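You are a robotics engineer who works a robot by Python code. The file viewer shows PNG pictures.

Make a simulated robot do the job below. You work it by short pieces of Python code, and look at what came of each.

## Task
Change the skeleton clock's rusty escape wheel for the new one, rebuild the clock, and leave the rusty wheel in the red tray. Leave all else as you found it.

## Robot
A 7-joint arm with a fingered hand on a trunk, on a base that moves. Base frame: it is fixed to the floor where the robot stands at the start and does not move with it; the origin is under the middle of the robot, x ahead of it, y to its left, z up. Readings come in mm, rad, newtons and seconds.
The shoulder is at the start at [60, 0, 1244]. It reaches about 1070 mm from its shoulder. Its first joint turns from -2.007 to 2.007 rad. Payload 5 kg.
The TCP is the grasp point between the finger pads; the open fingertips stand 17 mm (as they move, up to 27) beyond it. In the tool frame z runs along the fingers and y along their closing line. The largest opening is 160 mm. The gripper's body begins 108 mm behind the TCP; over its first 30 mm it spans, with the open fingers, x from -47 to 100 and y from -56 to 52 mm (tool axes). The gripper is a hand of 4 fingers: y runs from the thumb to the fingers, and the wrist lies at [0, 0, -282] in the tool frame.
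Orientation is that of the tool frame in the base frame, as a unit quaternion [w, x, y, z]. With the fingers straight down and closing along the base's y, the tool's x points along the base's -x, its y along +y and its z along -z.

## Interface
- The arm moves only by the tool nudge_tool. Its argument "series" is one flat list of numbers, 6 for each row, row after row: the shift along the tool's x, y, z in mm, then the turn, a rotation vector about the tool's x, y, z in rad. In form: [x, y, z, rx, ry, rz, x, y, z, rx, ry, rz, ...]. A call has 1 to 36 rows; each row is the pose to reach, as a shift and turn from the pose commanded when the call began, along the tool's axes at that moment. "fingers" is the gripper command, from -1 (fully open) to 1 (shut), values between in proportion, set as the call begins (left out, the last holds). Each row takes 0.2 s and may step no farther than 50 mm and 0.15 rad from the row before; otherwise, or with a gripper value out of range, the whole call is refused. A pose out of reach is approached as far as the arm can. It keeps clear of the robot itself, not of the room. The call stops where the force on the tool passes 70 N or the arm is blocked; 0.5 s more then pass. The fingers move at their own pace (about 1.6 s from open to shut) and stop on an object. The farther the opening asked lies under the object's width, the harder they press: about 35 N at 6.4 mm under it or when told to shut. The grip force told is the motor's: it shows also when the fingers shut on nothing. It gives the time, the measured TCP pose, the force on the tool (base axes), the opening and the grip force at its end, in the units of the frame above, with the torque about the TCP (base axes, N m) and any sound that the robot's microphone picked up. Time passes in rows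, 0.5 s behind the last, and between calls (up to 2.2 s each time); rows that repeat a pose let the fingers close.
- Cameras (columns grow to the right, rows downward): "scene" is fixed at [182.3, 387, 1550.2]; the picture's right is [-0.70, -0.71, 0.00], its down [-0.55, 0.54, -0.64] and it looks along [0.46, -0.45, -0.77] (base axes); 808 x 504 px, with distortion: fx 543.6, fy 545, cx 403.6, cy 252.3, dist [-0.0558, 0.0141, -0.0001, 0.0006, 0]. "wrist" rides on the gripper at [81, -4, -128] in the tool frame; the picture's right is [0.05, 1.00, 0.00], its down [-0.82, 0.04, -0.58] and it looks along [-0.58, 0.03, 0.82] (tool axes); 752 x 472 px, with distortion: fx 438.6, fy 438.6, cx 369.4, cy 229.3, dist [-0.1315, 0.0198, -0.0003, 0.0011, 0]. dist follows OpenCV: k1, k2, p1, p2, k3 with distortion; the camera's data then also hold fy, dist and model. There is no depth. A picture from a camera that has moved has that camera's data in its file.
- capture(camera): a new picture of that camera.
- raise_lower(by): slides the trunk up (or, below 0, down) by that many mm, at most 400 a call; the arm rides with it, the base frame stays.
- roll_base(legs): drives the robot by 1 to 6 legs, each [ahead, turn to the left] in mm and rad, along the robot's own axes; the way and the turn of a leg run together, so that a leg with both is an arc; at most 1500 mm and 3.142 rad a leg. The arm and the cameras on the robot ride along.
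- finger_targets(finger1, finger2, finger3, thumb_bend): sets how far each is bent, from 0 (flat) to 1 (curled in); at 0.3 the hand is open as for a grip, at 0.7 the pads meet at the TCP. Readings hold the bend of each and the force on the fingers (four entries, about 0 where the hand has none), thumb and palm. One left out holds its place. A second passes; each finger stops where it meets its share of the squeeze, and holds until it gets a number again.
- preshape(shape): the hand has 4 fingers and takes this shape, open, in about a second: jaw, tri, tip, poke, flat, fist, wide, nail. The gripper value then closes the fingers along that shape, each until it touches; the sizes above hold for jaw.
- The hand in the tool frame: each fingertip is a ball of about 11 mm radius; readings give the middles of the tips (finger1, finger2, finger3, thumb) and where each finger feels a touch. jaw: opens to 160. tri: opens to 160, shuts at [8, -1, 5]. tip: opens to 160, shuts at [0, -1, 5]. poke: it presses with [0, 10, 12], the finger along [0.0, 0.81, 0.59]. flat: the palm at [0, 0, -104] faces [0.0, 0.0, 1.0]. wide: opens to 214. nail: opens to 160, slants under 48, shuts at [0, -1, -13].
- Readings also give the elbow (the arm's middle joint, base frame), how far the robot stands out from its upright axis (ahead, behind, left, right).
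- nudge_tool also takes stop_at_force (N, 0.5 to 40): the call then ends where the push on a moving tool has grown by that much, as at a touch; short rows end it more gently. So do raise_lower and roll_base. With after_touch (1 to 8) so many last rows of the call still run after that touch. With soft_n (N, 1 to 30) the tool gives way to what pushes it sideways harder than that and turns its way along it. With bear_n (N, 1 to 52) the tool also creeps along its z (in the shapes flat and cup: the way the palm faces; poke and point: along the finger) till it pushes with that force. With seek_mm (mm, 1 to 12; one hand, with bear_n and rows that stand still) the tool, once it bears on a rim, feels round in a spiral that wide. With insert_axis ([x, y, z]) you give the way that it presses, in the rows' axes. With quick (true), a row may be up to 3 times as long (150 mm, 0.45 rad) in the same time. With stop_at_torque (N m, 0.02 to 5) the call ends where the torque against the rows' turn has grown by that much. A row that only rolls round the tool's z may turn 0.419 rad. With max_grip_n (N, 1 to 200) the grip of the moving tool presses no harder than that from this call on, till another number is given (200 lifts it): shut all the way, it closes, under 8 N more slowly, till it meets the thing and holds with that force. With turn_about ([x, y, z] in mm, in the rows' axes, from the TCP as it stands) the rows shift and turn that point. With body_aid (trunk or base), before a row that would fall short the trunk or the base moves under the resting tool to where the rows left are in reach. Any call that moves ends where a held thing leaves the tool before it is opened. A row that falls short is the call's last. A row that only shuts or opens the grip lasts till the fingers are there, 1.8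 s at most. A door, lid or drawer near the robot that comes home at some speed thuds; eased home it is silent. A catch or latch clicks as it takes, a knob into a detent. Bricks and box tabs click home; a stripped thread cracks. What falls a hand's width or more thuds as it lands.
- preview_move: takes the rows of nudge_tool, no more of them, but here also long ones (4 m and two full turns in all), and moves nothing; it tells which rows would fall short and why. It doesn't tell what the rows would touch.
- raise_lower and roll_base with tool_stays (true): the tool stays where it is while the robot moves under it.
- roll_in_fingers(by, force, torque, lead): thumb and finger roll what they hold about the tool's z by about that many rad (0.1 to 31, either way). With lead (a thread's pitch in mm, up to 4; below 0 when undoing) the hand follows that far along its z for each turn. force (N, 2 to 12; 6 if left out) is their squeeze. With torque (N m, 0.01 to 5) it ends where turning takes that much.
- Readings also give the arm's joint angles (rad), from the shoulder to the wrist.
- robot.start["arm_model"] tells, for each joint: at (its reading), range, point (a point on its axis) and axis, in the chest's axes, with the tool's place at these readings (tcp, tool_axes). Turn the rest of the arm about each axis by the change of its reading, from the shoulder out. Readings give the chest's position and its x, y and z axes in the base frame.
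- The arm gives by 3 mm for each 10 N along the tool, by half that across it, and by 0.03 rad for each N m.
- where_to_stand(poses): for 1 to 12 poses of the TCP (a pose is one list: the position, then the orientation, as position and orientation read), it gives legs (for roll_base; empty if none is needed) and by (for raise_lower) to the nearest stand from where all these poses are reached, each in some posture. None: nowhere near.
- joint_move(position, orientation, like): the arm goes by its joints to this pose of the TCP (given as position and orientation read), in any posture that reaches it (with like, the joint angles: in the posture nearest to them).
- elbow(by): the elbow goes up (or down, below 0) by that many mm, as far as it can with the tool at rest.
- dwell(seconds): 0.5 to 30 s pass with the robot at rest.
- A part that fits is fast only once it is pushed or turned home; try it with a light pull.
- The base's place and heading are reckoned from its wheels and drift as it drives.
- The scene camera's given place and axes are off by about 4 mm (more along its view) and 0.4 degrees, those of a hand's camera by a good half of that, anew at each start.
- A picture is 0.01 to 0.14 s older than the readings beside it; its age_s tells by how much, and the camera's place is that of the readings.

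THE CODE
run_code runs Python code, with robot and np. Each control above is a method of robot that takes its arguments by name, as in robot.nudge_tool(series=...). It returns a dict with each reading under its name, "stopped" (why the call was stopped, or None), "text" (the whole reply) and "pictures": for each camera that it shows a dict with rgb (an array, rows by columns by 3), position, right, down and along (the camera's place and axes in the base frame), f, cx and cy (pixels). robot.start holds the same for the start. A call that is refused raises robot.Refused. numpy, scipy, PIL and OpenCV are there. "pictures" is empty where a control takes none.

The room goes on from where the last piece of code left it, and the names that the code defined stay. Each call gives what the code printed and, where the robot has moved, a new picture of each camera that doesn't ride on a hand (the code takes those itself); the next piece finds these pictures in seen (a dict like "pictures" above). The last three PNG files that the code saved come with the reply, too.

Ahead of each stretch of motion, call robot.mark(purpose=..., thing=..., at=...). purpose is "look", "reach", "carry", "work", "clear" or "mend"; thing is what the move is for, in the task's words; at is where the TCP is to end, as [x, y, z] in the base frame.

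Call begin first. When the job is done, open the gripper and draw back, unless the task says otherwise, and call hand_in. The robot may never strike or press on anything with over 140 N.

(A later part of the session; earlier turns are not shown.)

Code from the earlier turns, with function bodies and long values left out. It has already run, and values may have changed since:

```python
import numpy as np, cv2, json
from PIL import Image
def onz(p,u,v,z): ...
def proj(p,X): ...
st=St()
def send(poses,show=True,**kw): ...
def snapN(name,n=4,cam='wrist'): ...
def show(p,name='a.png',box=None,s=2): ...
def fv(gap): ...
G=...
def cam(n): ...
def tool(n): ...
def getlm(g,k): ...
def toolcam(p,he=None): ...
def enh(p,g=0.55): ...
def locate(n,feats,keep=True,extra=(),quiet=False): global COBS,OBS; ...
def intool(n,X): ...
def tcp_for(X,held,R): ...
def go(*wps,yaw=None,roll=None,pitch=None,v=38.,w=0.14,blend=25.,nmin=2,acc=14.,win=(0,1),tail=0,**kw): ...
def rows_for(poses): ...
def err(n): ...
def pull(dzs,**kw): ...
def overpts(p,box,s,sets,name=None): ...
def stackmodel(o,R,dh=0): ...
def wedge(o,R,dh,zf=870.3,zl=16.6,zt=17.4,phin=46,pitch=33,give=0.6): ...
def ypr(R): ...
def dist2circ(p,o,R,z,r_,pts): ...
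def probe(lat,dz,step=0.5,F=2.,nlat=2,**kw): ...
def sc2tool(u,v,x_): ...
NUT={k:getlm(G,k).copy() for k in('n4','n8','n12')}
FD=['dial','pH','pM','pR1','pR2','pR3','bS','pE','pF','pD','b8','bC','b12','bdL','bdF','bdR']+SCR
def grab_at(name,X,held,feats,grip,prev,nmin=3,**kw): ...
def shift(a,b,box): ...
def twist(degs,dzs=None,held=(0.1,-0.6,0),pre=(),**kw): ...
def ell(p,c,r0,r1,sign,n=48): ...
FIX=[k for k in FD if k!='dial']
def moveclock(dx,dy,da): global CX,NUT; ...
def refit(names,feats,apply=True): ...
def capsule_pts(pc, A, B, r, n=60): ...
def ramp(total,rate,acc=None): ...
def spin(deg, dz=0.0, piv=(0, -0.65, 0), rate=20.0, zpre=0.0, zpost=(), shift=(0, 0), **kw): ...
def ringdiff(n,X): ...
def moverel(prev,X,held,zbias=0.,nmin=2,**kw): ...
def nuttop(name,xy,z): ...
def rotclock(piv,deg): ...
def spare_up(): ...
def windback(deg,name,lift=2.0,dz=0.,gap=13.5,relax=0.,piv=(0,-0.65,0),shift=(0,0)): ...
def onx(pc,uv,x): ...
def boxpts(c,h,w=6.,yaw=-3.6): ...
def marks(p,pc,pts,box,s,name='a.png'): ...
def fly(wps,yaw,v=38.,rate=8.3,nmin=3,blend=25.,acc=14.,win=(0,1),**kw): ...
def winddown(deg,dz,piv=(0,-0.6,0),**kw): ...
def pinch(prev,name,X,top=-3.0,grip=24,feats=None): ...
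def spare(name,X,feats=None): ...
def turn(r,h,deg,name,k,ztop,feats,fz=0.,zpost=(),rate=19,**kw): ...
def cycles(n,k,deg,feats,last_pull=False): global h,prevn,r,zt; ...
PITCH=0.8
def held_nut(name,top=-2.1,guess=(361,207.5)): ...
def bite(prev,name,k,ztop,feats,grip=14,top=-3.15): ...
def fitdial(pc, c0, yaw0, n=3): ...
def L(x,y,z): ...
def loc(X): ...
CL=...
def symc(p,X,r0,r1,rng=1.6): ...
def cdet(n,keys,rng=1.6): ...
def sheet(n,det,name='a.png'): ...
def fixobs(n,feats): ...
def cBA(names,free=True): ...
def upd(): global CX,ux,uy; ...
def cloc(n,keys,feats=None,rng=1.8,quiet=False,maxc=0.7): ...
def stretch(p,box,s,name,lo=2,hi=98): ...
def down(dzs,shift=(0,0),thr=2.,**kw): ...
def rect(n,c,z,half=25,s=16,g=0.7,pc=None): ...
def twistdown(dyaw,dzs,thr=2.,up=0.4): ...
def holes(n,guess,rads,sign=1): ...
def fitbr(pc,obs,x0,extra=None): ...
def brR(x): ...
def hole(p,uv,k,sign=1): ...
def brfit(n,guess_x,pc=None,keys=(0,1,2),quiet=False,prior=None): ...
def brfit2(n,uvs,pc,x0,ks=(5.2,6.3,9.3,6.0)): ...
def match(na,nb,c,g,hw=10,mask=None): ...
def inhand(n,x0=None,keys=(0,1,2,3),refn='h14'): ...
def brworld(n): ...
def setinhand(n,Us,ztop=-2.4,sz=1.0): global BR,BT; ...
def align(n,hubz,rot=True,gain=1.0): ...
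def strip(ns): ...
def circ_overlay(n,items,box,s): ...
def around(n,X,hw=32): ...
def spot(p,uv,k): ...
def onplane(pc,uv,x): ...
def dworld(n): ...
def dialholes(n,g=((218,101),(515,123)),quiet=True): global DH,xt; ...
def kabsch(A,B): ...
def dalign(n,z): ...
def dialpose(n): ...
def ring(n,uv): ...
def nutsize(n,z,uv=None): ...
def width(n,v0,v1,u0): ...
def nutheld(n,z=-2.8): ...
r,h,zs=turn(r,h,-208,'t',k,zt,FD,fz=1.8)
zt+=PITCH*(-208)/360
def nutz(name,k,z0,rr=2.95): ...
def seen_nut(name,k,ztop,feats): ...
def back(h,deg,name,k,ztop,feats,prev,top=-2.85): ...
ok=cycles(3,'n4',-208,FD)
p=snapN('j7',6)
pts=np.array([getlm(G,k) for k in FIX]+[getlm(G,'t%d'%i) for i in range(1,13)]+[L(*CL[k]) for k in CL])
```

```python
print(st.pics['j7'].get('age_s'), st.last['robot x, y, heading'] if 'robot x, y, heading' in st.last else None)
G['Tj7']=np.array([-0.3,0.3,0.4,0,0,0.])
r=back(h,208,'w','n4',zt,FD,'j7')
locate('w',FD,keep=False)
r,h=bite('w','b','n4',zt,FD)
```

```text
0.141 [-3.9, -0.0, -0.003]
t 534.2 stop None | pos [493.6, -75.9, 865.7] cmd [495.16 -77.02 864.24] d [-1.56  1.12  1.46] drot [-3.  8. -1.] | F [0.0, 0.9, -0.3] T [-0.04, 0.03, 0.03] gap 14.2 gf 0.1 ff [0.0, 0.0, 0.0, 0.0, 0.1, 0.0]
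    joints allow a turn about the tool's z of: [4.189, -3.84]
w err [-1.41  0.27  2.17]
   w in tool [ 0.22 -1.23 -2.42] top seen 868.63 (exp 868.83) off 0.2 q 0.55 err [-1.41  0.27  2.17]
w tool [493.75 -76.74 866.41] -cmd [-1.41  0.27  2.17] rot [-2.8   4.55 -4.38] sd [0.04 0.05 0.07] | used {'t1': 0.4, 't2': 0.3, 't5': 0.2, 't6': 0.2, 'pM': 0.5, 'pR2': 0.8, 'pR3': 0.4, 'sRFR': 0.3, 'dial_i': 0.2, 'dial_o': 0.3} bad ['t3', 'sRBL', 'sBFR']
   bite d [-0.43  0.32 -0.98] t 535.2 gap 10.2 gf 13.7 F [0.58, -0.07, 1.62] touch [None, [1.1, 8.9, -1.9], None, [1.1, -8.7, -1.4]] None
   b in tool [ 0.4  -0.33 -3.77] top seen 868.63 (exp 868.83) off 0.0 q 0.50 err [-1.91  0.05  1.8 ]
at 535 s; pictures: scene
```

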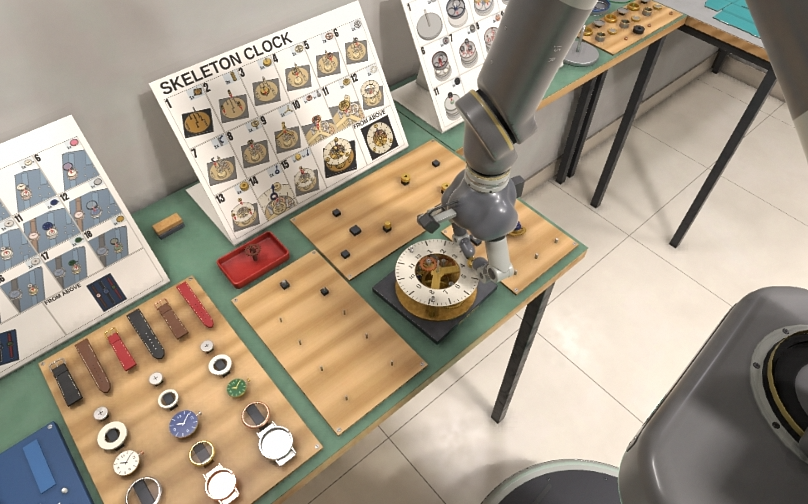

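```python
y0=st.yaw
F=np.array(r.get('mean force',r['force']),float)
r=spin(-210,dz=-0.42,piv=(h[0],h[1],0),rate=11,zpre=(F[2]-0.8)*0.33,shift=F[:2]*0.12,stop_at_torque=0.11)
print('turned',st.yaw-y0,r['text'])
```

```text
t 539.8 stop None | pos [492.4, -76.0, 864.9] cmd [494.67 -75.71 863.11] d [-2.27 -0.29  1.79] drot [-1.  8. -5.] | F [-0.9, 0.0, 0.4] T [0.02, 0.02, 0.06] gap 8.7 gf 14.3 ff [0.0, 12.0, 0.0, 0.1, 11.3, 0.0]
    touch: [-, [1.1, 8.5, -2.4], -, [0.7, -10.2, -2.8]] / joints allow a turn about the tool's z of: [0.524, -6.283]
turned -210 t: 539.8
position: [492.4, -76.0, 864.9]
orientation: [-0.004, -0.364, 0.931, 0.001]
force: [-0.9, 0.0, 0.4]
wrist_torque: [0.02, 0.02, 0.06]
finger_gap: 8.7
grasp_force: 14.3
shape: nail
bend: [0.27, 0.72, 0.27, 0.58]
finger forces: [0.0, 12.0, 0.0, 0.1, 11.3, 0.0]
fingertips: [[29.8, 94.6, 4.8], [0.3, 16.1, -10.8], [-29.6, 94.1, 4.5], [-1.2, -18.1, -14.1]]
touch: [-, [1.1, 8.5, -2.4], -, [0.7, -10.2, -2.8]]
joint angles: [-0.581, 0.993, -0.866, 2.115, 1.054, 0.85, 2.564]
elbow: [360.5, 160.1, 1433.3]
joints allow a turn about the tool's z of: [0.524, -6.283]
trunk travel left (down, up): [-852.0, 138.0]
robot x, y, heading: [-3.9, -0.0, -0.003]
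stands out: [563.0, 302.0, 345.0, 345.0]
chest position: [1.0, 0.4, 1243.3]
chest axes: [[1.0, -0.0001, -0.0001], [0.0001, 1.0, -0.0002], [0.0001, 0.0002, 1.0]]
at 540 s; pictures: scene
```

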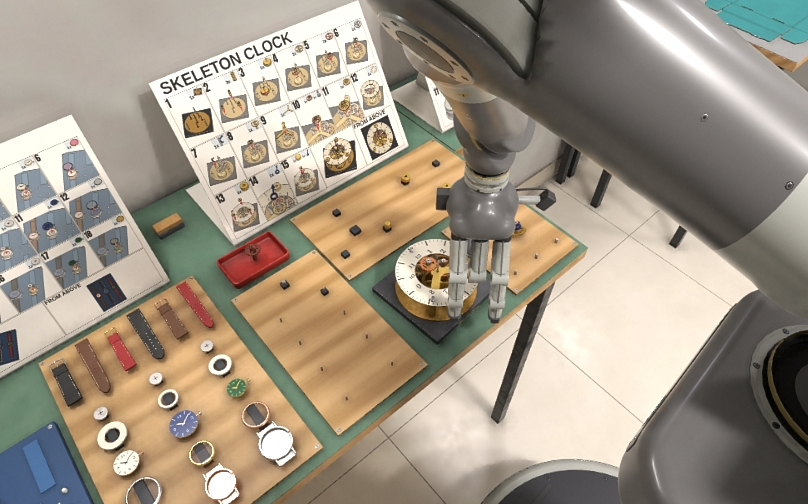

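```python
zt=868.4
snapN('t',4); h,zs=seen_nut('t','n4',zt,FD)
r=back(h,100,'w','n4',zt,FD,'t')
r,h=bite('w','b','n4',zt,FD)
y0=st.yaw; F=np.array(r.get('mean force',r['force']),float)
r=spin(-100,dz=-0.1,piv=(h[0],h[1],0),rate=7,zpre=(F[2]-0.8)*0.33,shift=F[:2]*0.12,stop_at_torque=0.12)
print('turned',st.yaw-y0,r['stopped'],r['wrist_torque'],r.get('touch'),r.get('sound'))
```

```text
t in tool [ 0.8  -0.8  -3.01] top seen 868.90 (exp 868.40) off 0.2 q 0.93 err [-2.01  0.68  2.28]
t 542.1 stop None | pos [492.2, -76.5, 865.1] cmd [494.36 -77.04 863.33] d [-2.16  0.54  1.77] drot [-5.  4. -8.] | F [-0.1, -2.9, 1.7] T [0.07, -0.06, -0.08] gap 13.1 gf 0.1 ff [0.0, 0.1, 0.0, 0.1, 2.7, 0.0]
    touch: [-, -, -, [-3.8, -57.8, -19.3]] / joints allow a turn about the tool's z of: [2.269, -5.76]
w err [-2.35 -0.64  1.62]
   w in tool [-0.42 -1.57 -3.45] top seen 869.00 (exp 868.40) off 0.0 q 0.72 err [-2.35 -0.64  1.63]
   bite d [0.21 0.82 0.  ] t 543.6 gap 7.7 gf 14.0 F [0.3, -0.3, 2.1] touch [None, [-0.8, 8.4, -2.0], None, [2.5, -8.6, -2.7]] None
   b in tool [ 0.45 -0.33 -2.87] top seen 869.00 (exp 868.40) off 0.0 q 0.57 err [-2.48  0.05  2.2 ]
t 547.4 stop None | pos [492.1, -74.4, 864.8] cmd [495.25 -75.72 863.66] d [-3.15  1.32  1.14] drot [ 2.  7. -3.] | F [-1.5, 0.4, 2.3] T [0.04, 0.01, 0.13] gap 7.1 gf 13.5 ff [0.0, 14.0, 0.0, 0.0, 13.0, 0.0]
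    touch: [-, [1.7, 7.0, -1.1], -, [0.1, -10.5, -0.6]] / joints allow a turn about the tool's z of: [0.524, -6.283]
turned -100 None [0.04, 0.01, 0.13] [None, [1.7, 7.0, -1.1], None, [0.1, -10.5, -0.6]] None
at 547 s; pictures: scene
```

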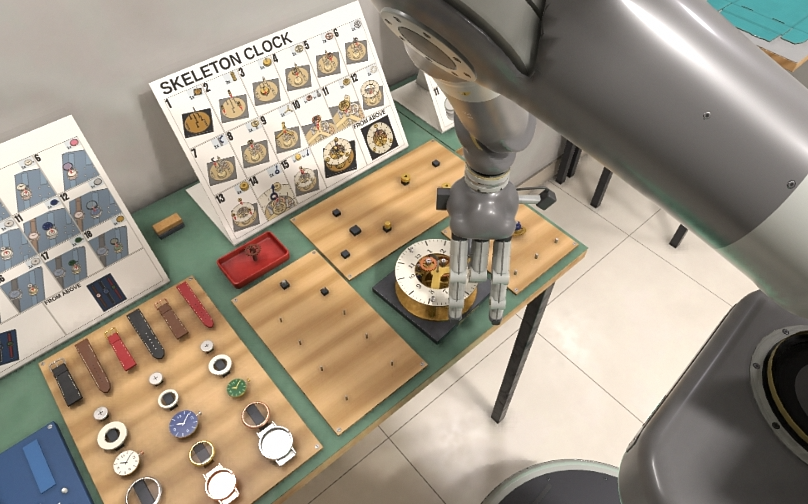

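```python
p=snapN('j8',6); h,zs=seen_nut('j8','n4',868.4,FD); cloc('j8',['arb','n12','n8'],feats=['pH','sRBL','b8','sBFL','pF'])
Image.fromarray(np.hstack([show(enh(st.pics[n],0.8),None,(330,160,395,235),7) for n in ('t','b','j8')])).save('a.png')
for P_,R_,rd in st.log:
    if 150<rd['t']<340 and abs(rd['wrist_torque'][2])>0.07: print(rd['t'],np.round(ypr(R_)[0]),rd['wrist_torque'],rd['grasp_force'],rd['stopped'] and rd['stopped'][:60])
```

```text
j8 in tool [ 0.44 -1.24 -2.45] top seen 868.50 (exp 868.40) off 0.6 q 0.91 err [-3.15  0.76  2.29]
j8 tool [492.51 -74.64 865.16] err [-2.74  1.08  1.5 ] rot [1.32 6.18 1.73] {'arb': 0.3, 'n12': 0.7, 'pH': 1.9, 'sRBL': 1.3, 'sBFL': 1.6, 'pF': 1.9, 'b8': 1.7}
at 547 s; pictures: a.png
```

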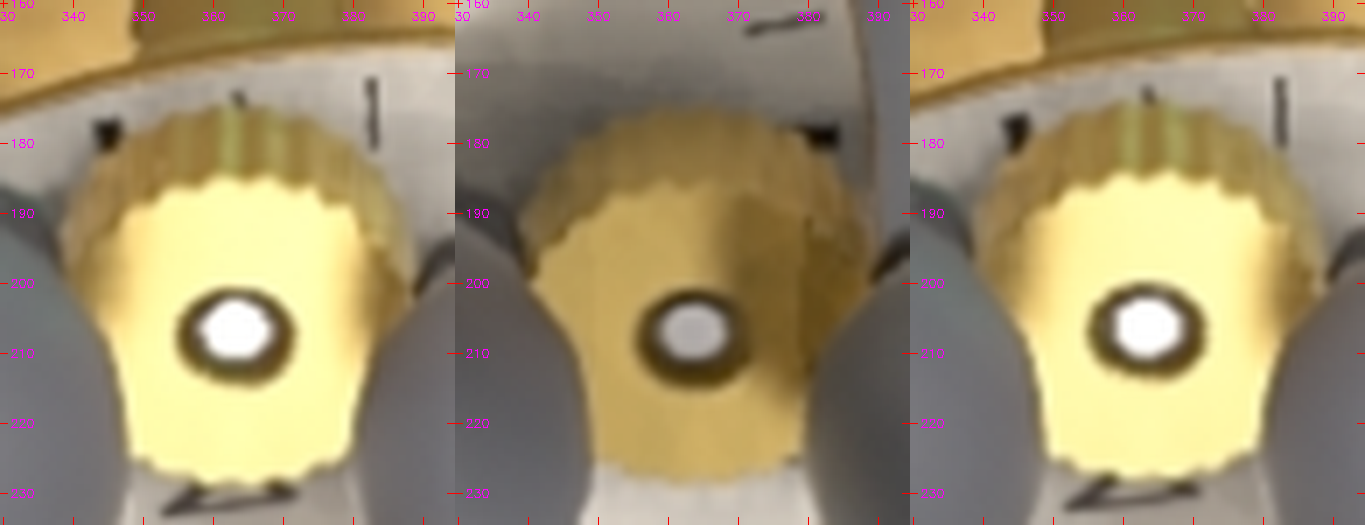

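```python
r=pull([0.9,1.6,1.8,1.8]); print(r.get('mean force'))
snapN('j9',4); seen_nut('j9','n4',868.45,FD)
```

```text
t 548.2 stop None | pos [492.0, -74.3, 865.2] cmd [495.25 -75.72 865.46] d [-3.25  1.42 -0.26] drot [ 3.  8. -1.] | F [-0.6, 0.3, -4.4] T [0.04, -0.02, 0.11] gap 6.2 gf 14.4 ff [0.1, 11.4, 0.1, 0.0, 10.6, 0.0]
    touch: [-, [0.4, 8.0, -1.7], -, [-0.1, -10.7, -0.6]] / joints allow a turn about the tool's z of: [0.524, -6.283]
None
   j9 in tool [ 0.67 -1.14 -2.18] top seen 868.65 (exp 868.45) off 0.6 q 0.93 err [-2.91  0.85  0.81]
at 548 s; pictures: scene
```

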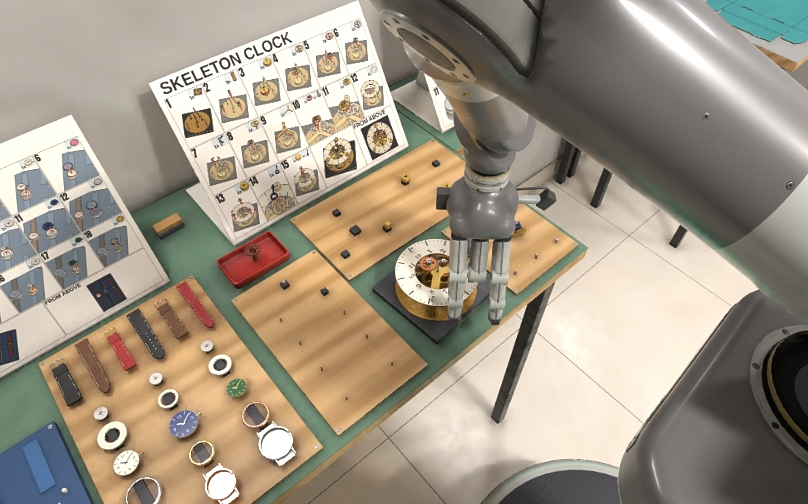

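```python
robot.mark(purpose='clear',thing='a dial nut',at=[493.,-76.,885.])
r=pull([-0.6,0,6,16],fingers=fv(14.5))
snapN('j10',4); locate('j10',FD,keep=False)
robot.mark(purpose='reach',thing='a dial nut',at=[745.,-172.5,819.5])
r=go(st.p+[12,-8,22],np.array([700,-165,885.]),np.array([747.5,-171.5,856.]),np.array([747.5,-171.5,835.]),yaw=-180,win=(0.05,0.9),tail=1)
p=snapN('k1',5); locate('k1',[f for f in FIX if f[:2]!='bd'],keep=False); show(enh(p,0.8),'a.png',None,1.6)
```

```text
t 550.5 stop None | pos [491.9, -74.5, 881.3] cmd [495.25 -75.72 881.46] d [-3.35  1.22 -0.16] drot [ 0.  4. -3.] | F [-0.5, -0.6, -0.5] T [0.0, 0.03, 0.01] gap 15.5 gf 0.0 ff [0.1, 0.1, 0.1, 0.0, 0.1, 0.0]
    joints allow a turn about the tool's z of: [0.524, -6.283]
j10 tool [492.   -74.73 883.05] -cmd [-3.25  0.99  1.59] rot [-1.64  5.59 -3.81] sd [0.05 0.06 0.08] | used {'t1': 0.3, 't5': 0.5, 't9': 0.4, 't10': 0.2, 't11': 0.4, 'pH': 0.7, 'pM': 0.1, 'pE': 0.2, 'pF': 0.6, 'sRBL': 0.4, 'sBFL': 0.4, 'sLFR': 0.1, 'bS': 0.1, 'b8': 0.0, 'bC': 0.0, 'dial_i': 0.2, 'dial_o': 0.2} bad ['sLBR']
t 555.7 stop None | pos [744.0, -172.8, 835.8] cmd [ 747.5 -171.5  835. ] d [-3.5 -1.3  0.8] drot [ -0.  10. -12.] | F [0.1, 0.5, 0.2] T [0.03, -0.02, 0.01] gap 15.5 gf 0.1 ff [0.0, 0.0, 0.0, 0.0, 0.0, 0.0]
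    joints allow a turn about the tool's z of: [2.618, -4.363]
k1 tool [ 745.75 -172.69  836.17] -cmd [-1.75 -1.19  1.17] rot [ -0.59  10.21 -10.67] sd [0.16 0.22 0.21] | used {'pH': 0.2, 'pM': 0.2, 'sRBL': 0.2, 'sBBR': 0.1} bad ['pD', 'bC']
at 556 s; pictures: scene, a.png
```

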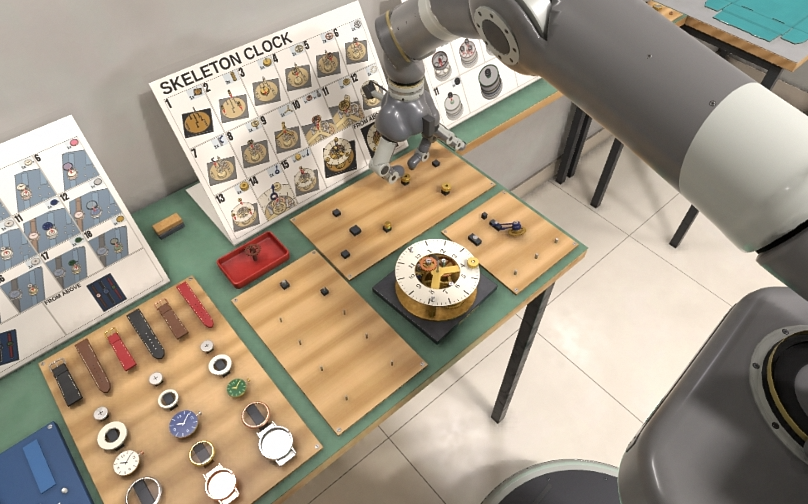

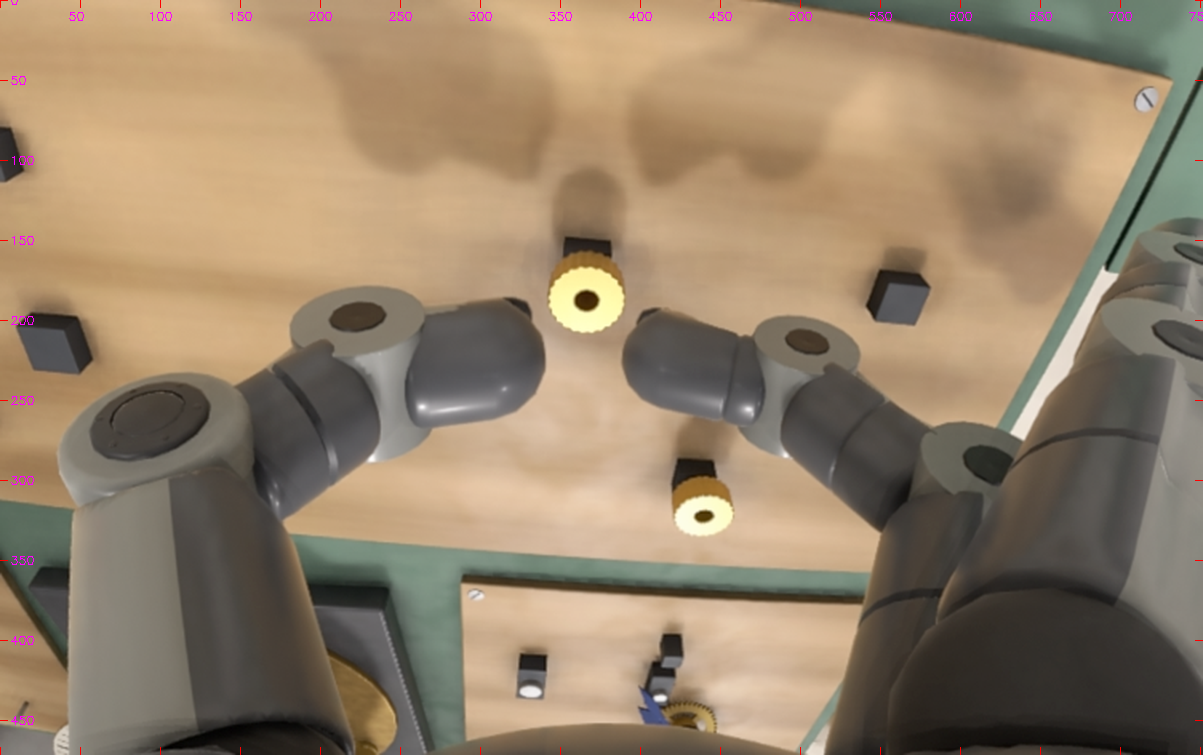

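```python
u=ring('k1',(366,187.3)); XB=onz(cam('k1'),*u,823.05); XB[2]=822.65; print(XB, 'C', onz(cam('k1'),*hole(st.pics['k1'],(439.7,322.3),6),822.75))
r=moverel('k1',XB,[0,-0.7,-3.0],nmin=3,tail=1)
p=snapN('k2',5); locate('k2',['pH','pM','sRBL','sBBR','bS','bdR'],keep=False)
u2=ring('k2',proj(cam('k2'),XB+[0,0,.4])); XB2=onz(cam('k2'),*u2,823.05); print(u2,XB2,intool('k2',XB))
```

```text
[ 744.67 -173.19  822.65] C [ 670.06 -211.79  822.75]
t 556.9 stop None | pos [743.6, -174.8, 818.8] cmd [ 746.39 -172.7   818.48] d [-2.79 -2.1   0.32] drot [ -0.   8. -12.] | F [0.8, 0.6, -0.5] T [0.02, 0.02, 0.0] gap 15.5 gf 0.0 ff [0.1, 0.0, 0.1, 0.0, 0.0, 0.0]
    joints allow a turn about the tool's z of: [2.618, -4.363]
k2 tool [ 742.81 -174.33  818.55] -cmd [-3.58 -1.62  0.07] rot [  0.11   8.58 -12.82] sd [0.52 0.28 0.39] | used {'sRBL': 0.2} bad ['pH']
[361.37 208.87] [ 743.53 -173.16  823.05] [ 1.82 -1.16 -4.11]
at 557 s; pictures: scene
```

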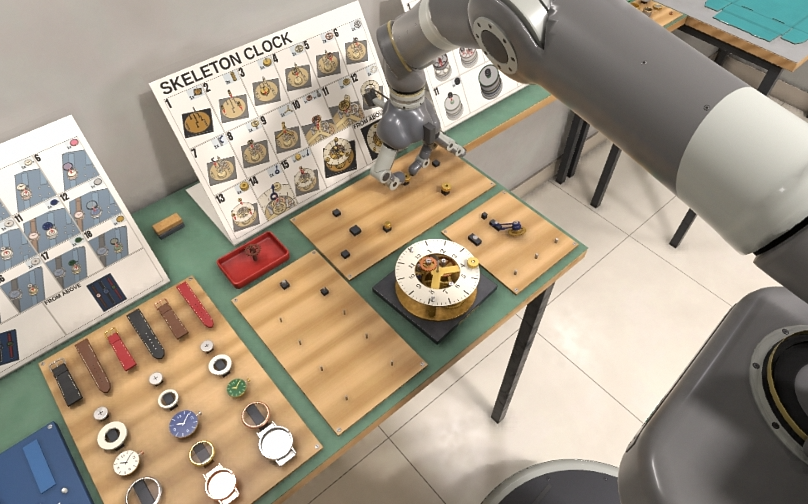

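```python
print(nutsize('k2',-3.5,(361.4,208.9)), nutsize('k1',13.5,(366,187.3)))
d=st.R@np.array([0.0,-0.4,0]); d[2]=0.55
r=send([(st.p+d,st.R)]*3,fingers=1,max_grip_n=14); print(r['fingertips'])
p=snapN('k3',4); show(enh(p,0.8),'a.png',(290,150,440,300),6)
```

```text
(array([361.37, 209.5 ]), np.float64(10.162380751497908), np.float64(0.789386261985761)) (array([366.2 , 187.51]), np.float64(10.020121731656506), np.float64(0.14925016489887094))
t 558.2 stop None | pos [742.7, -174.7, 819.7] cmd [ 746.39 -172.3   819.03] d [-3.69 -2.4   0.67] drot [ -0.   8. -12.] | F [0.2, 0.5, 0.2] T [0.0, 0.0, 0.02] gap 7.9 gf 14.0 ff [0.0, 11.4, 0.0, 0.1, 11.1, 0.0]
    mean force: [-0.05, -0.31, 0.84] / touch: [-, [-2.6, 6.7, -3.4], -, [2.7, -9.9, -2.4]] / joints allow a turn about the tool's z of: [2.618, -4.363]
[[30.5, 109.7, -2.1], [-0.2, 13.8, -12.1], [-30.2, 108.2, -1.6], [-0.3, -18.1, -13.8]]
at 558 s; pictures: scene, a.png
```

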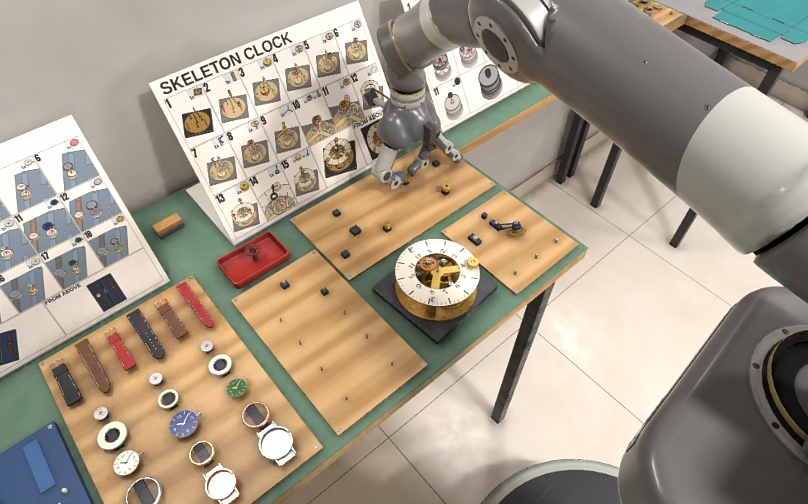

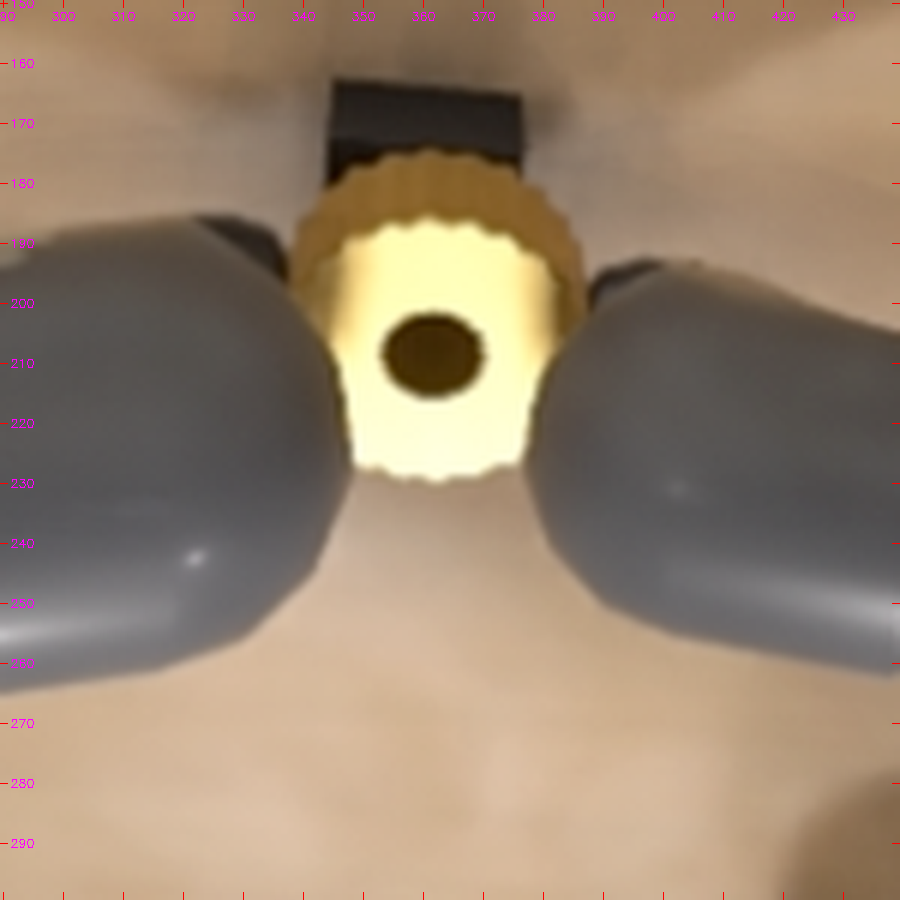

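```python
robot.mark(purpose='carry',thing='a dial nut',at=[582.8,-26.5,868.8])
X=NUT['n12']; P=np.array([X[0]+1.8,X[1]-0.2,878.5])
r=go(st.p+[0,0,22],np.array([700,-150,880.]),np.array([600,-42,897.]),P+[0,0,10],P,yaw=-68,v=34,acc=10,win=(0.3,0.95),tail=1)
p=snapN('k4',5); locate('k4',FD,keep=False); show(enh(p,0.8),'a.png',None,1.6)
u=ring('k4',(361.7,208.5)); c=onz(toolcam(p),*u,-3.4); c[2]=-3.0; t,Rt=tool('k4'); print(u,c,'nut top - stud',t+Rt@c-X)
```

```text
t 563.6 stop None | pos [583.6, -27.7, 879.6] cmd [584.64 -26.74 878.5 ] d [-1.04 -0.96  1.1 ] drot [ -2.   8. -11.] | F [0.4, -0.7, 0.1] T [-0.01, 0.0, 0.02] gap 6.9 gf 14.2 ff [0.0, 11.1, 0.0, 0.0, 11.0, 0.0]
    touch: [-, [-1.2, 7.6, -1.8], -, [2.8, -8.3, -2.6]] / joints allow a turn about the tool's z of: [4.712, -2.967]
k4 tool [582.88 -26.53 879.84] -cmd [-1.77  0.21  1.34] rot [-1.57  7.21 -9.4 ] sd [0.04 0.04 0.08] | used {'t5': 0.1, 't6': 0.3, 't11': 0.3, 'pR3': 0.8, 'sRFR': 0.7, 'sRFL': 0.6, 'sRBL': 0.8, 'sBFR': 0.3, 'bS': 0.3, 'bC': 0.9, 'bdL': 0.5, 'bdR': 0.8, 'dial_i': 0.2, 'dial_o': 0.2} bad ['t3', 'pH', 'sRBR', 'sBFL', 'sLBR']
[361.71 207.91] [ 0.36 -1.06 -3.  ] nut top - stud [-1.06 -0.04 14.91]
at 564 s; pictures: scene, a.png
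```

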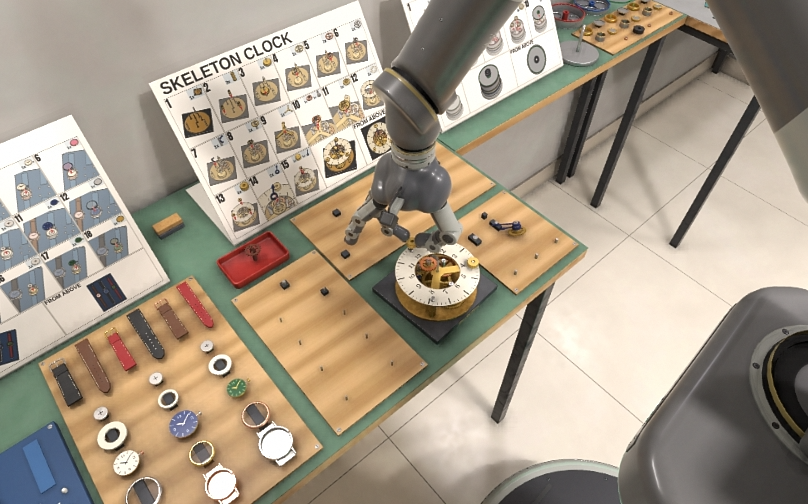

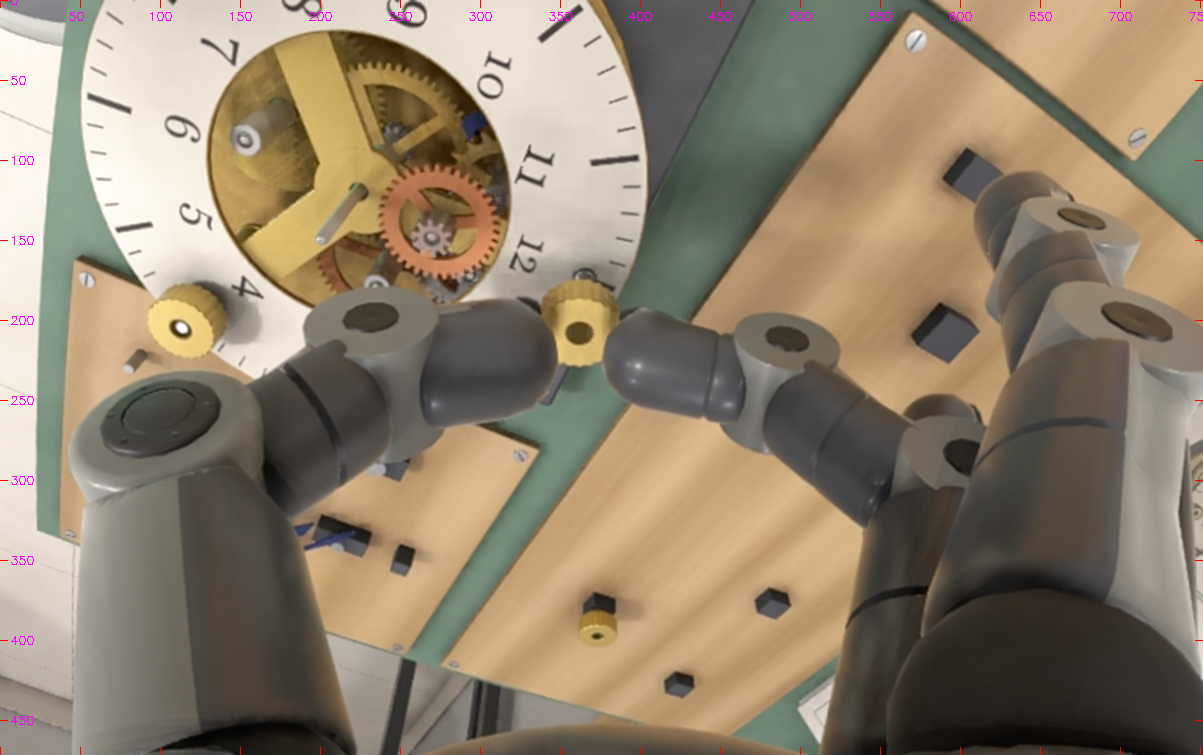

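```python
r=down([-1.2,-2.6,-3.8,-5,-6.5,-8.2,-9.8,-10.8,-11.6,-12.3,-12.9],shift=(1.05,0.0),thr=2.8)
p=snapN('k5',5); k='n12'; h,zs=seen_nut('k5',k,871.6,FD)
Image.fromarray(np.hstack([show(enh(st.pics[n],0.8),None,(330,160,395,235),8) for n in ('k4','k5')])).save('a.png')
```

```text
t 566.3 stop stopped in row 11: the force on the tool changed by as much as was asked; the commanded pose now lies on the row's line, as far along as the tool got | pos [583.4, -26.4, 869.6] cmd [585.69 -26.74 865.6 ] d [-2.29  0.34  4.  ] drot [ -1.   6. -10.] | F [-0.4, -0.3, 1.2] T [0.0, -0.03, -0.01] gap 6.5 gf 13.9 ff [0.0, 12.5, 0.1, 0.0, 12.0, 0.1]
    touch: [-, [-1.4, 8.4, -1.0], -, [0.4, -9.2, -1.3]] / joints allow a turn about the tool's z of: [4.712, -3.142] / stopped in row 11: the force on the tool changed by as much as was asked; the commanded pose now lies on the row's line, as far along as the tool got
stopped between -12.3 -12.9 st.p [585.69 -26.74 865.9 ]
   k5 in tool [ 0.35 -0.28 -2.2 ] top seen 871.40 (exp 871.60) off 0.0 q 0.81 err [-2.47 -0.03  3.49]
at 566 s; pictures: scene, a.png
```

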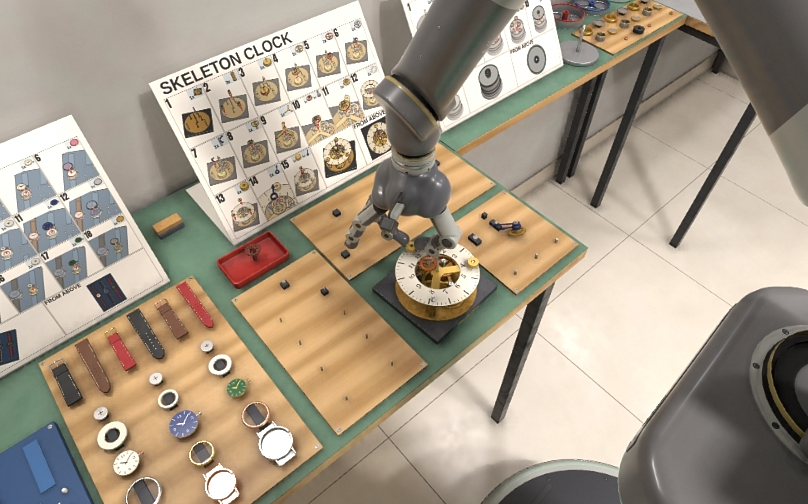

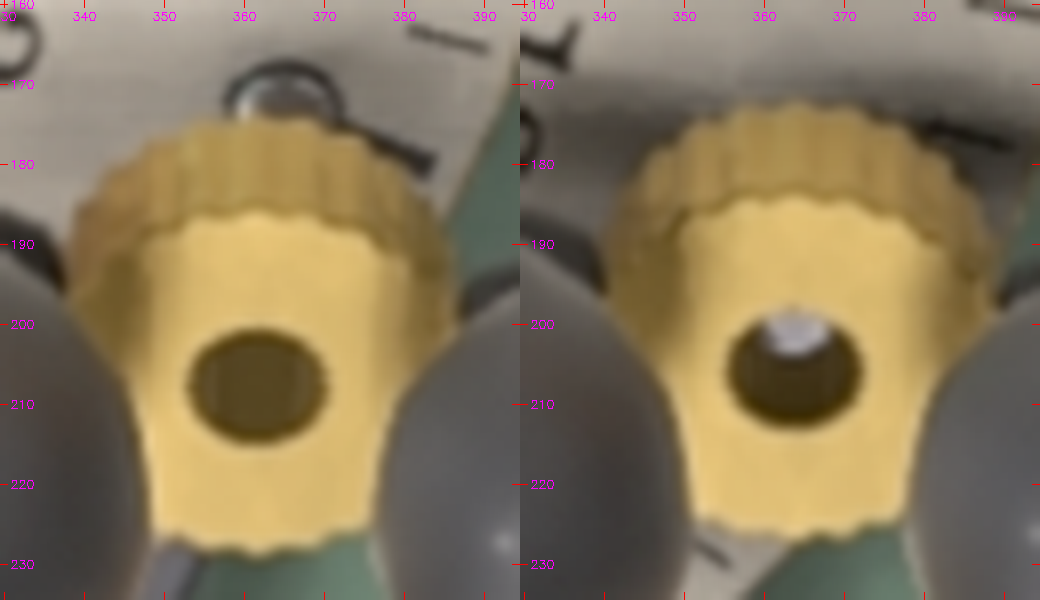

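```python
robot.mark(purpose='work',thing='a dial nut',at=[582.8,-26.5,865.3])
st.p[2]=867.3; zt=871.6
r=dict(st.last); r['mean force']=[-0.2,-0.2,1.0]
r,h,zs=turn(r,h,-125,'t',k,zt,FD,fz=1.8); zt+=PITCH*(-125)/360; prevn='t'; tot=125
def cycles(n,k,deg,feats,fz=0.8):
    global zt,r,h,prevn,tot
    for i in range(n):
        r=back(h,-deg,'w',k,zt,feats,prevn)
        if r['stopped'] or max(r['finger forces'])>1.5: print('touch',r.get('touch')); return False
        r,h=bite('w','b',k,zt,feats,top=-3.0)
        if r['stopped'] or r['grasp_force']<8 or r['finger_gap']<4: return False
        r,h,zs=turn(r,h,deg,'t',k,zt,feats,fz=fz); zt+=PITCH*deg/360; prevn='t'; tot-=deg
        if r['stopped'] or r['grasp_force']<6 or np.abs(r['force']).max()>7 or abs(h[1]+0.6)>1.5: return False
    return True
ok=r['stopped'] is None and r['grasp_force']>8 and cycles(3,k,-208,FD); print(ok,zt,st.yaw,tot)
Image.fromarray(np.hstack([show(enh(st.pics[n],0.8),None,(330,160,395,235),8) for n in ('b','t')])).save('a.png')
```

```text
t 568.3 stop None | pos [581.2, -27.2, 868.2] cmd [584.87 -26.74 866.76] d [-3.67 -0.46  1.44] drot [ -1.   8. -12.] | F [-3.0, 0.8, 2.2] T [-0.03, -0.01, 0.04] gap 6.6 gf 13.4 ff [0.0, 12.8, 0.0, 0.0, 12.8, 0.0]
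    touch: [-, [-0.7, 8.1, -0.2], -, [-0.2, -8.8, -1.6]] / joints allow a turn about the tool's z of: [2.618, -5.236]
   t in tool [ 0.57 -2.14 -2.28] top seen 871.42 (exp 871.32) off 0.6 q 0.27 err [-3.1  -1.76  2.3 ]
t 572.0 stop None | pos [583.4, -24.1, 868.7] cmd [585.1  -24.67 866.51] d [-1.7   0.57  2.19] drot [-7.  9. -5.] | F [0.3, -0.1, -0.3] T [0.04, 0.0, 0.04] gap 14.6 gf 0.0 ff [0.0, 0.0, 0.0, 0.0, 0.1, 0.0]
    joints allow a turn about the tool's z of: [6.283, -1.571]
w err [-1.63  0.21  1.71]
   w in tool [ 1.16 -1.87 -3.08] top seen 870.82 (exp 871.32) off 0.4 q 0.58 err [-1.63  0.21  1.71]
   bite d [-0.64 -1.22  0.  ] t 573.1 gap 9.3 gf 14.1 F [0.31, 0.14, 0.76] touch [None, [-0.6, 8.3, -1.1], None, [1.7, -10.3, -2.5]] None
   b in tool [ 0.35 -1.31 -2.93] top seen 870.92 (exp 871.32) off 0.4 q 0.55 err [-1.63  0.68  1.87]
t 576.1 stop None | pos [581.1, -26.2, 868.0] cmd [583.87 -28.43 866.03] d [-2.77  2.23  1.97] drot [ -4.   0. -14.] | F [-2.7, 3.2, 0.8] T [0.04, -0.04, 0.04] gap 8.6 gf 13.4 ff [0.0, 10.6, 0.0, 0.1, 14.0, 0.1]
    touch: [-, [-0.4, 7.4, -1.8], -, [2.1, -10.6, -1.7]] / joints allow a turn about the tool's z of: [2.618, -5.236]
   t in tool [ 0.81 -0.95 -2.42] top seen 871.76 (exp 870.86) off -0.2 q 0.95 err [-2.03  1.15  2.41]
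t 579.7 stop None | pos [581.6, -26.4, 867.8] cmd [584.09 -26.86 865.73] d [-2.49  0.46  2.07] drot [-7.  7.  1.] | F [0.2, 0.1, 0.1] T [0.01, 0.0, 0.0] gap 12.9 gf 0.1 ff [0.0, 0.0, 0.0, 0.0, 0.1, 0.0]
    joints allow a turn about the tool's z of: [6.283, -1.571]
w err [-1.87 -0.4   2.14]
   w in tool [-0.76  0.51 -3.  ] top seen 870.26 (exp 870.86) off 0.4 q 0.59 err [-1.87 -0.4   2.14]
   bite d [0.36 1.01 0.  ] t 580.8 gap 8.5 gf 14.0 F [-0.1, -1.37, 1.47] touch [None, [1.5, 9.5, -1.1], None, [-2.6, -8.3, -1.8]] None
   b in tool [-0.48 -0.49 -2.85] top seen 870.66 (exp 870.86) off 0.4 q 0.54 err [-2.21 -0.38  2.29]
t 583.7 stop None | pos [583.7, -27.2, 867.1] cmd [585.39 -26.94 865.48] d [-1.69 -0.26  1.62] drot [  1.  10. -12.] | F [0.0, -0.9, -0.3] T [-0.02, -0.02, 0.01] gap 7.3 gf 13.8 ff [0.0, 12.1, 0.0, 0.0, 11.7, 0.1]
    touch: [-, [2.0, 7.3, -0.4], -, [-2.1, -9.0, -0.7]] / joints allow a turn about the tool's z of: [2.618, -5.236]
   t in tool [-0.45 -1.69 -2.34] top seen 870.80 (exp 870.40) off 0.6 q 0.50 err [-2.53 -1.35  2.57]
t 587.0 stop None | pos [583.5, -26.3, 867.3] cmd [585.26 -25.16 864.93] d [-1.76 -1.14  2.37] drot [-7.  5. -5.] | F [0.2, 0.0, -0.3] T [0.01, 0.03, 0.01] gap 14.2 gf 0.1 ff [0.1, 0.2, 0.0, 0.1, 0.0, 0.0]
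    joints allow a turn about the tool's z of: [6.283, -1.571]
w err [-2.48 -0.73  2.39]
   w in tool [ 0.11 -0.67 -3.07] top seen 870.00 (exp 870.40) off 0.4 q 0.58 err [-2.48 -0.73  2.39]
   bite d [-0.07 -0.07  0.  ] t 588.5 gap 9.1 gf 13.8 F [-0.21, -0.03, 2.05] touch [None, [-1.8, 7.9, -2.4], None, [3.3, -8.9, -2.7]] None
   b in tool [ 0.28 -1.19 -3.28] top seen 870.20 (exp 870.40) off 0.4 q 0.51 err [-2.38 -0.11  2.18]
t 591.5 stop None | pos [582.2, -27.5, 865.2] cmd [584.66 -27.56 864.88] d [-2.46  0.06  0.32] drot [  2.   4. -12.] | F [-5.0, 1.5, 2.5] T [0.01, -0.01, 0.01] gap 8.0 gf 14.0 ff [0.0, 11.0, 0.0, 0.0, 11.9, 0.0]
    touch: [-, [-3.3, 7.4, -1.0], -, [2.9, -10.6, -2.2]] / joints allow a turn about the tool's z of: [2.618, -5.236]
   t in tool [ 0.1  -2.72 -3.03] top seen 870.14 (exp 869.94) off 0.6 q 0.54 err [-2.56 -1.6   2.02]
False 869.9355555555557 -193 749
at 591 s; pictures: scene, a.png
```

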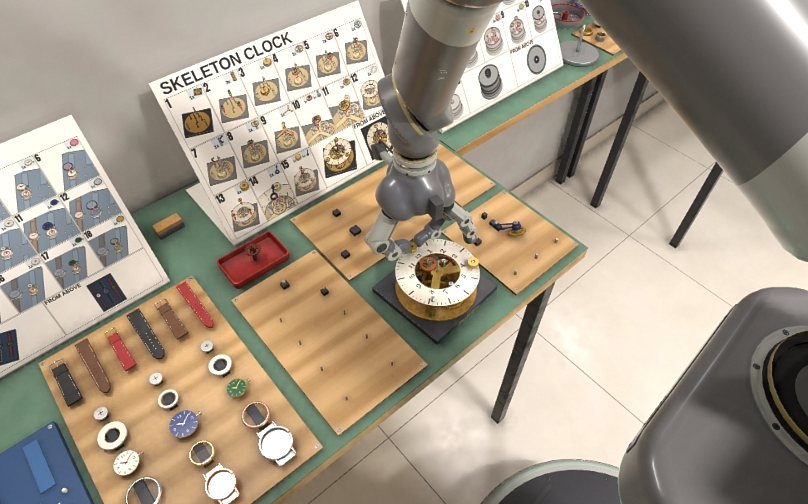

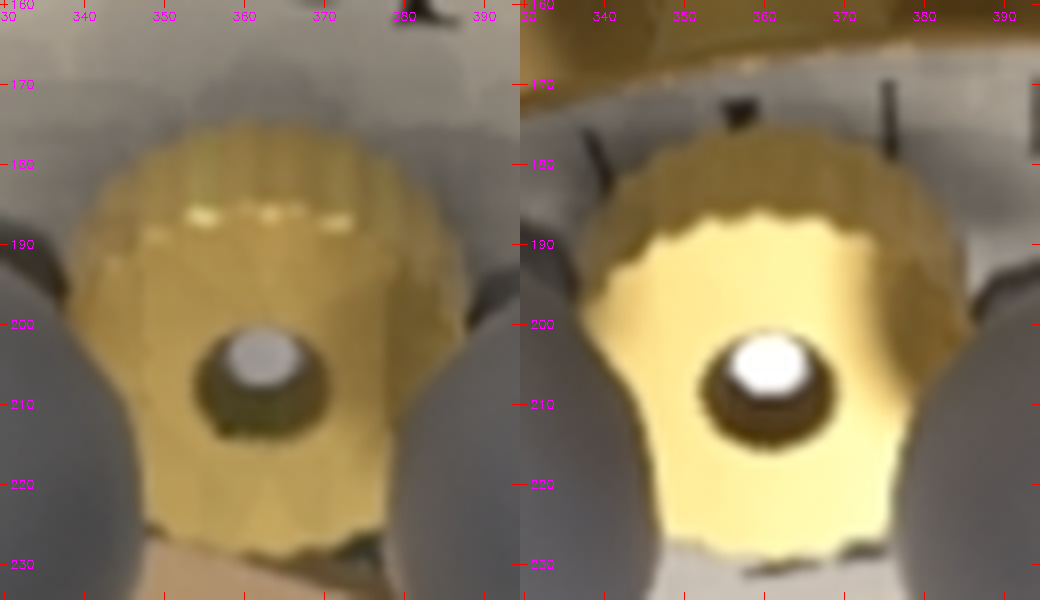

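```python
def cycles(n,k,deg,feats,fz=0.8):
    global zt,r,h,prevn,tot
    for i in range(n):
        r=back(h,-deg,'w',k,zt,feats,prevn)
        if r['stopped'] or max(r['finger forces'])>1.5: print('touch',r.get('touch')); return False
        r,h=bite('w','b',k,zt,feats,top=-3.0)
        if r['stopped'] or r['grasp_force']<8 or r['finger_gap']<4: return False
        r,h,zs=turn(r,h,deg,'t',k,zt,feats,fz=fz,zpost=(0.,)); zt+=PITCH*deg/360; prevn='t'; tot-=deg
        if r['stopped'] or r['grasp_force']<6 or np.abs(r['force']).max()>7 or abs(h[1]+0.6)>2.0: return False
    return True
G['Tt']=np.zeros(6)
ok=cycles(3,k,-208,FD); print(ok,zt,st.yaw,tot)
Image.fromarray(np.hstack([show(enh(st.pics[n],0.8),None,(330,160,395,235),8) for n in ('b','t')])).save('a.png')
```

```text
Traceback (most recent call last):
  File "code258", line 12, in <module>
    ok=cycles(3,k,-208,FD); print(ok,zt,st.yaw,tot)
  File "code258", line 4, in cycles
    r=back(h,-deg,'w',k,zt,feats,prevn)
  File "code245", line 4, in back
    r=windback(deg,name,lift=2.2,dz=0,relax=d[2]+F[2]*0.15,shift=d[:2]*0.6+F[:2]*0.1,piv=(0,-0.6,0)); seen_nut(name,k,ztop,feats); return r
  File "code114", line 5, in windback
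    r=robot.nudge_tool(series=[float(x) for x in rows],turn_about=list(map(float,piv)),fingers=fv(gap)); st.last=r
Refused: row 2 steps farther than a row can; nothing moved
at 591 s; pictures: scene
```

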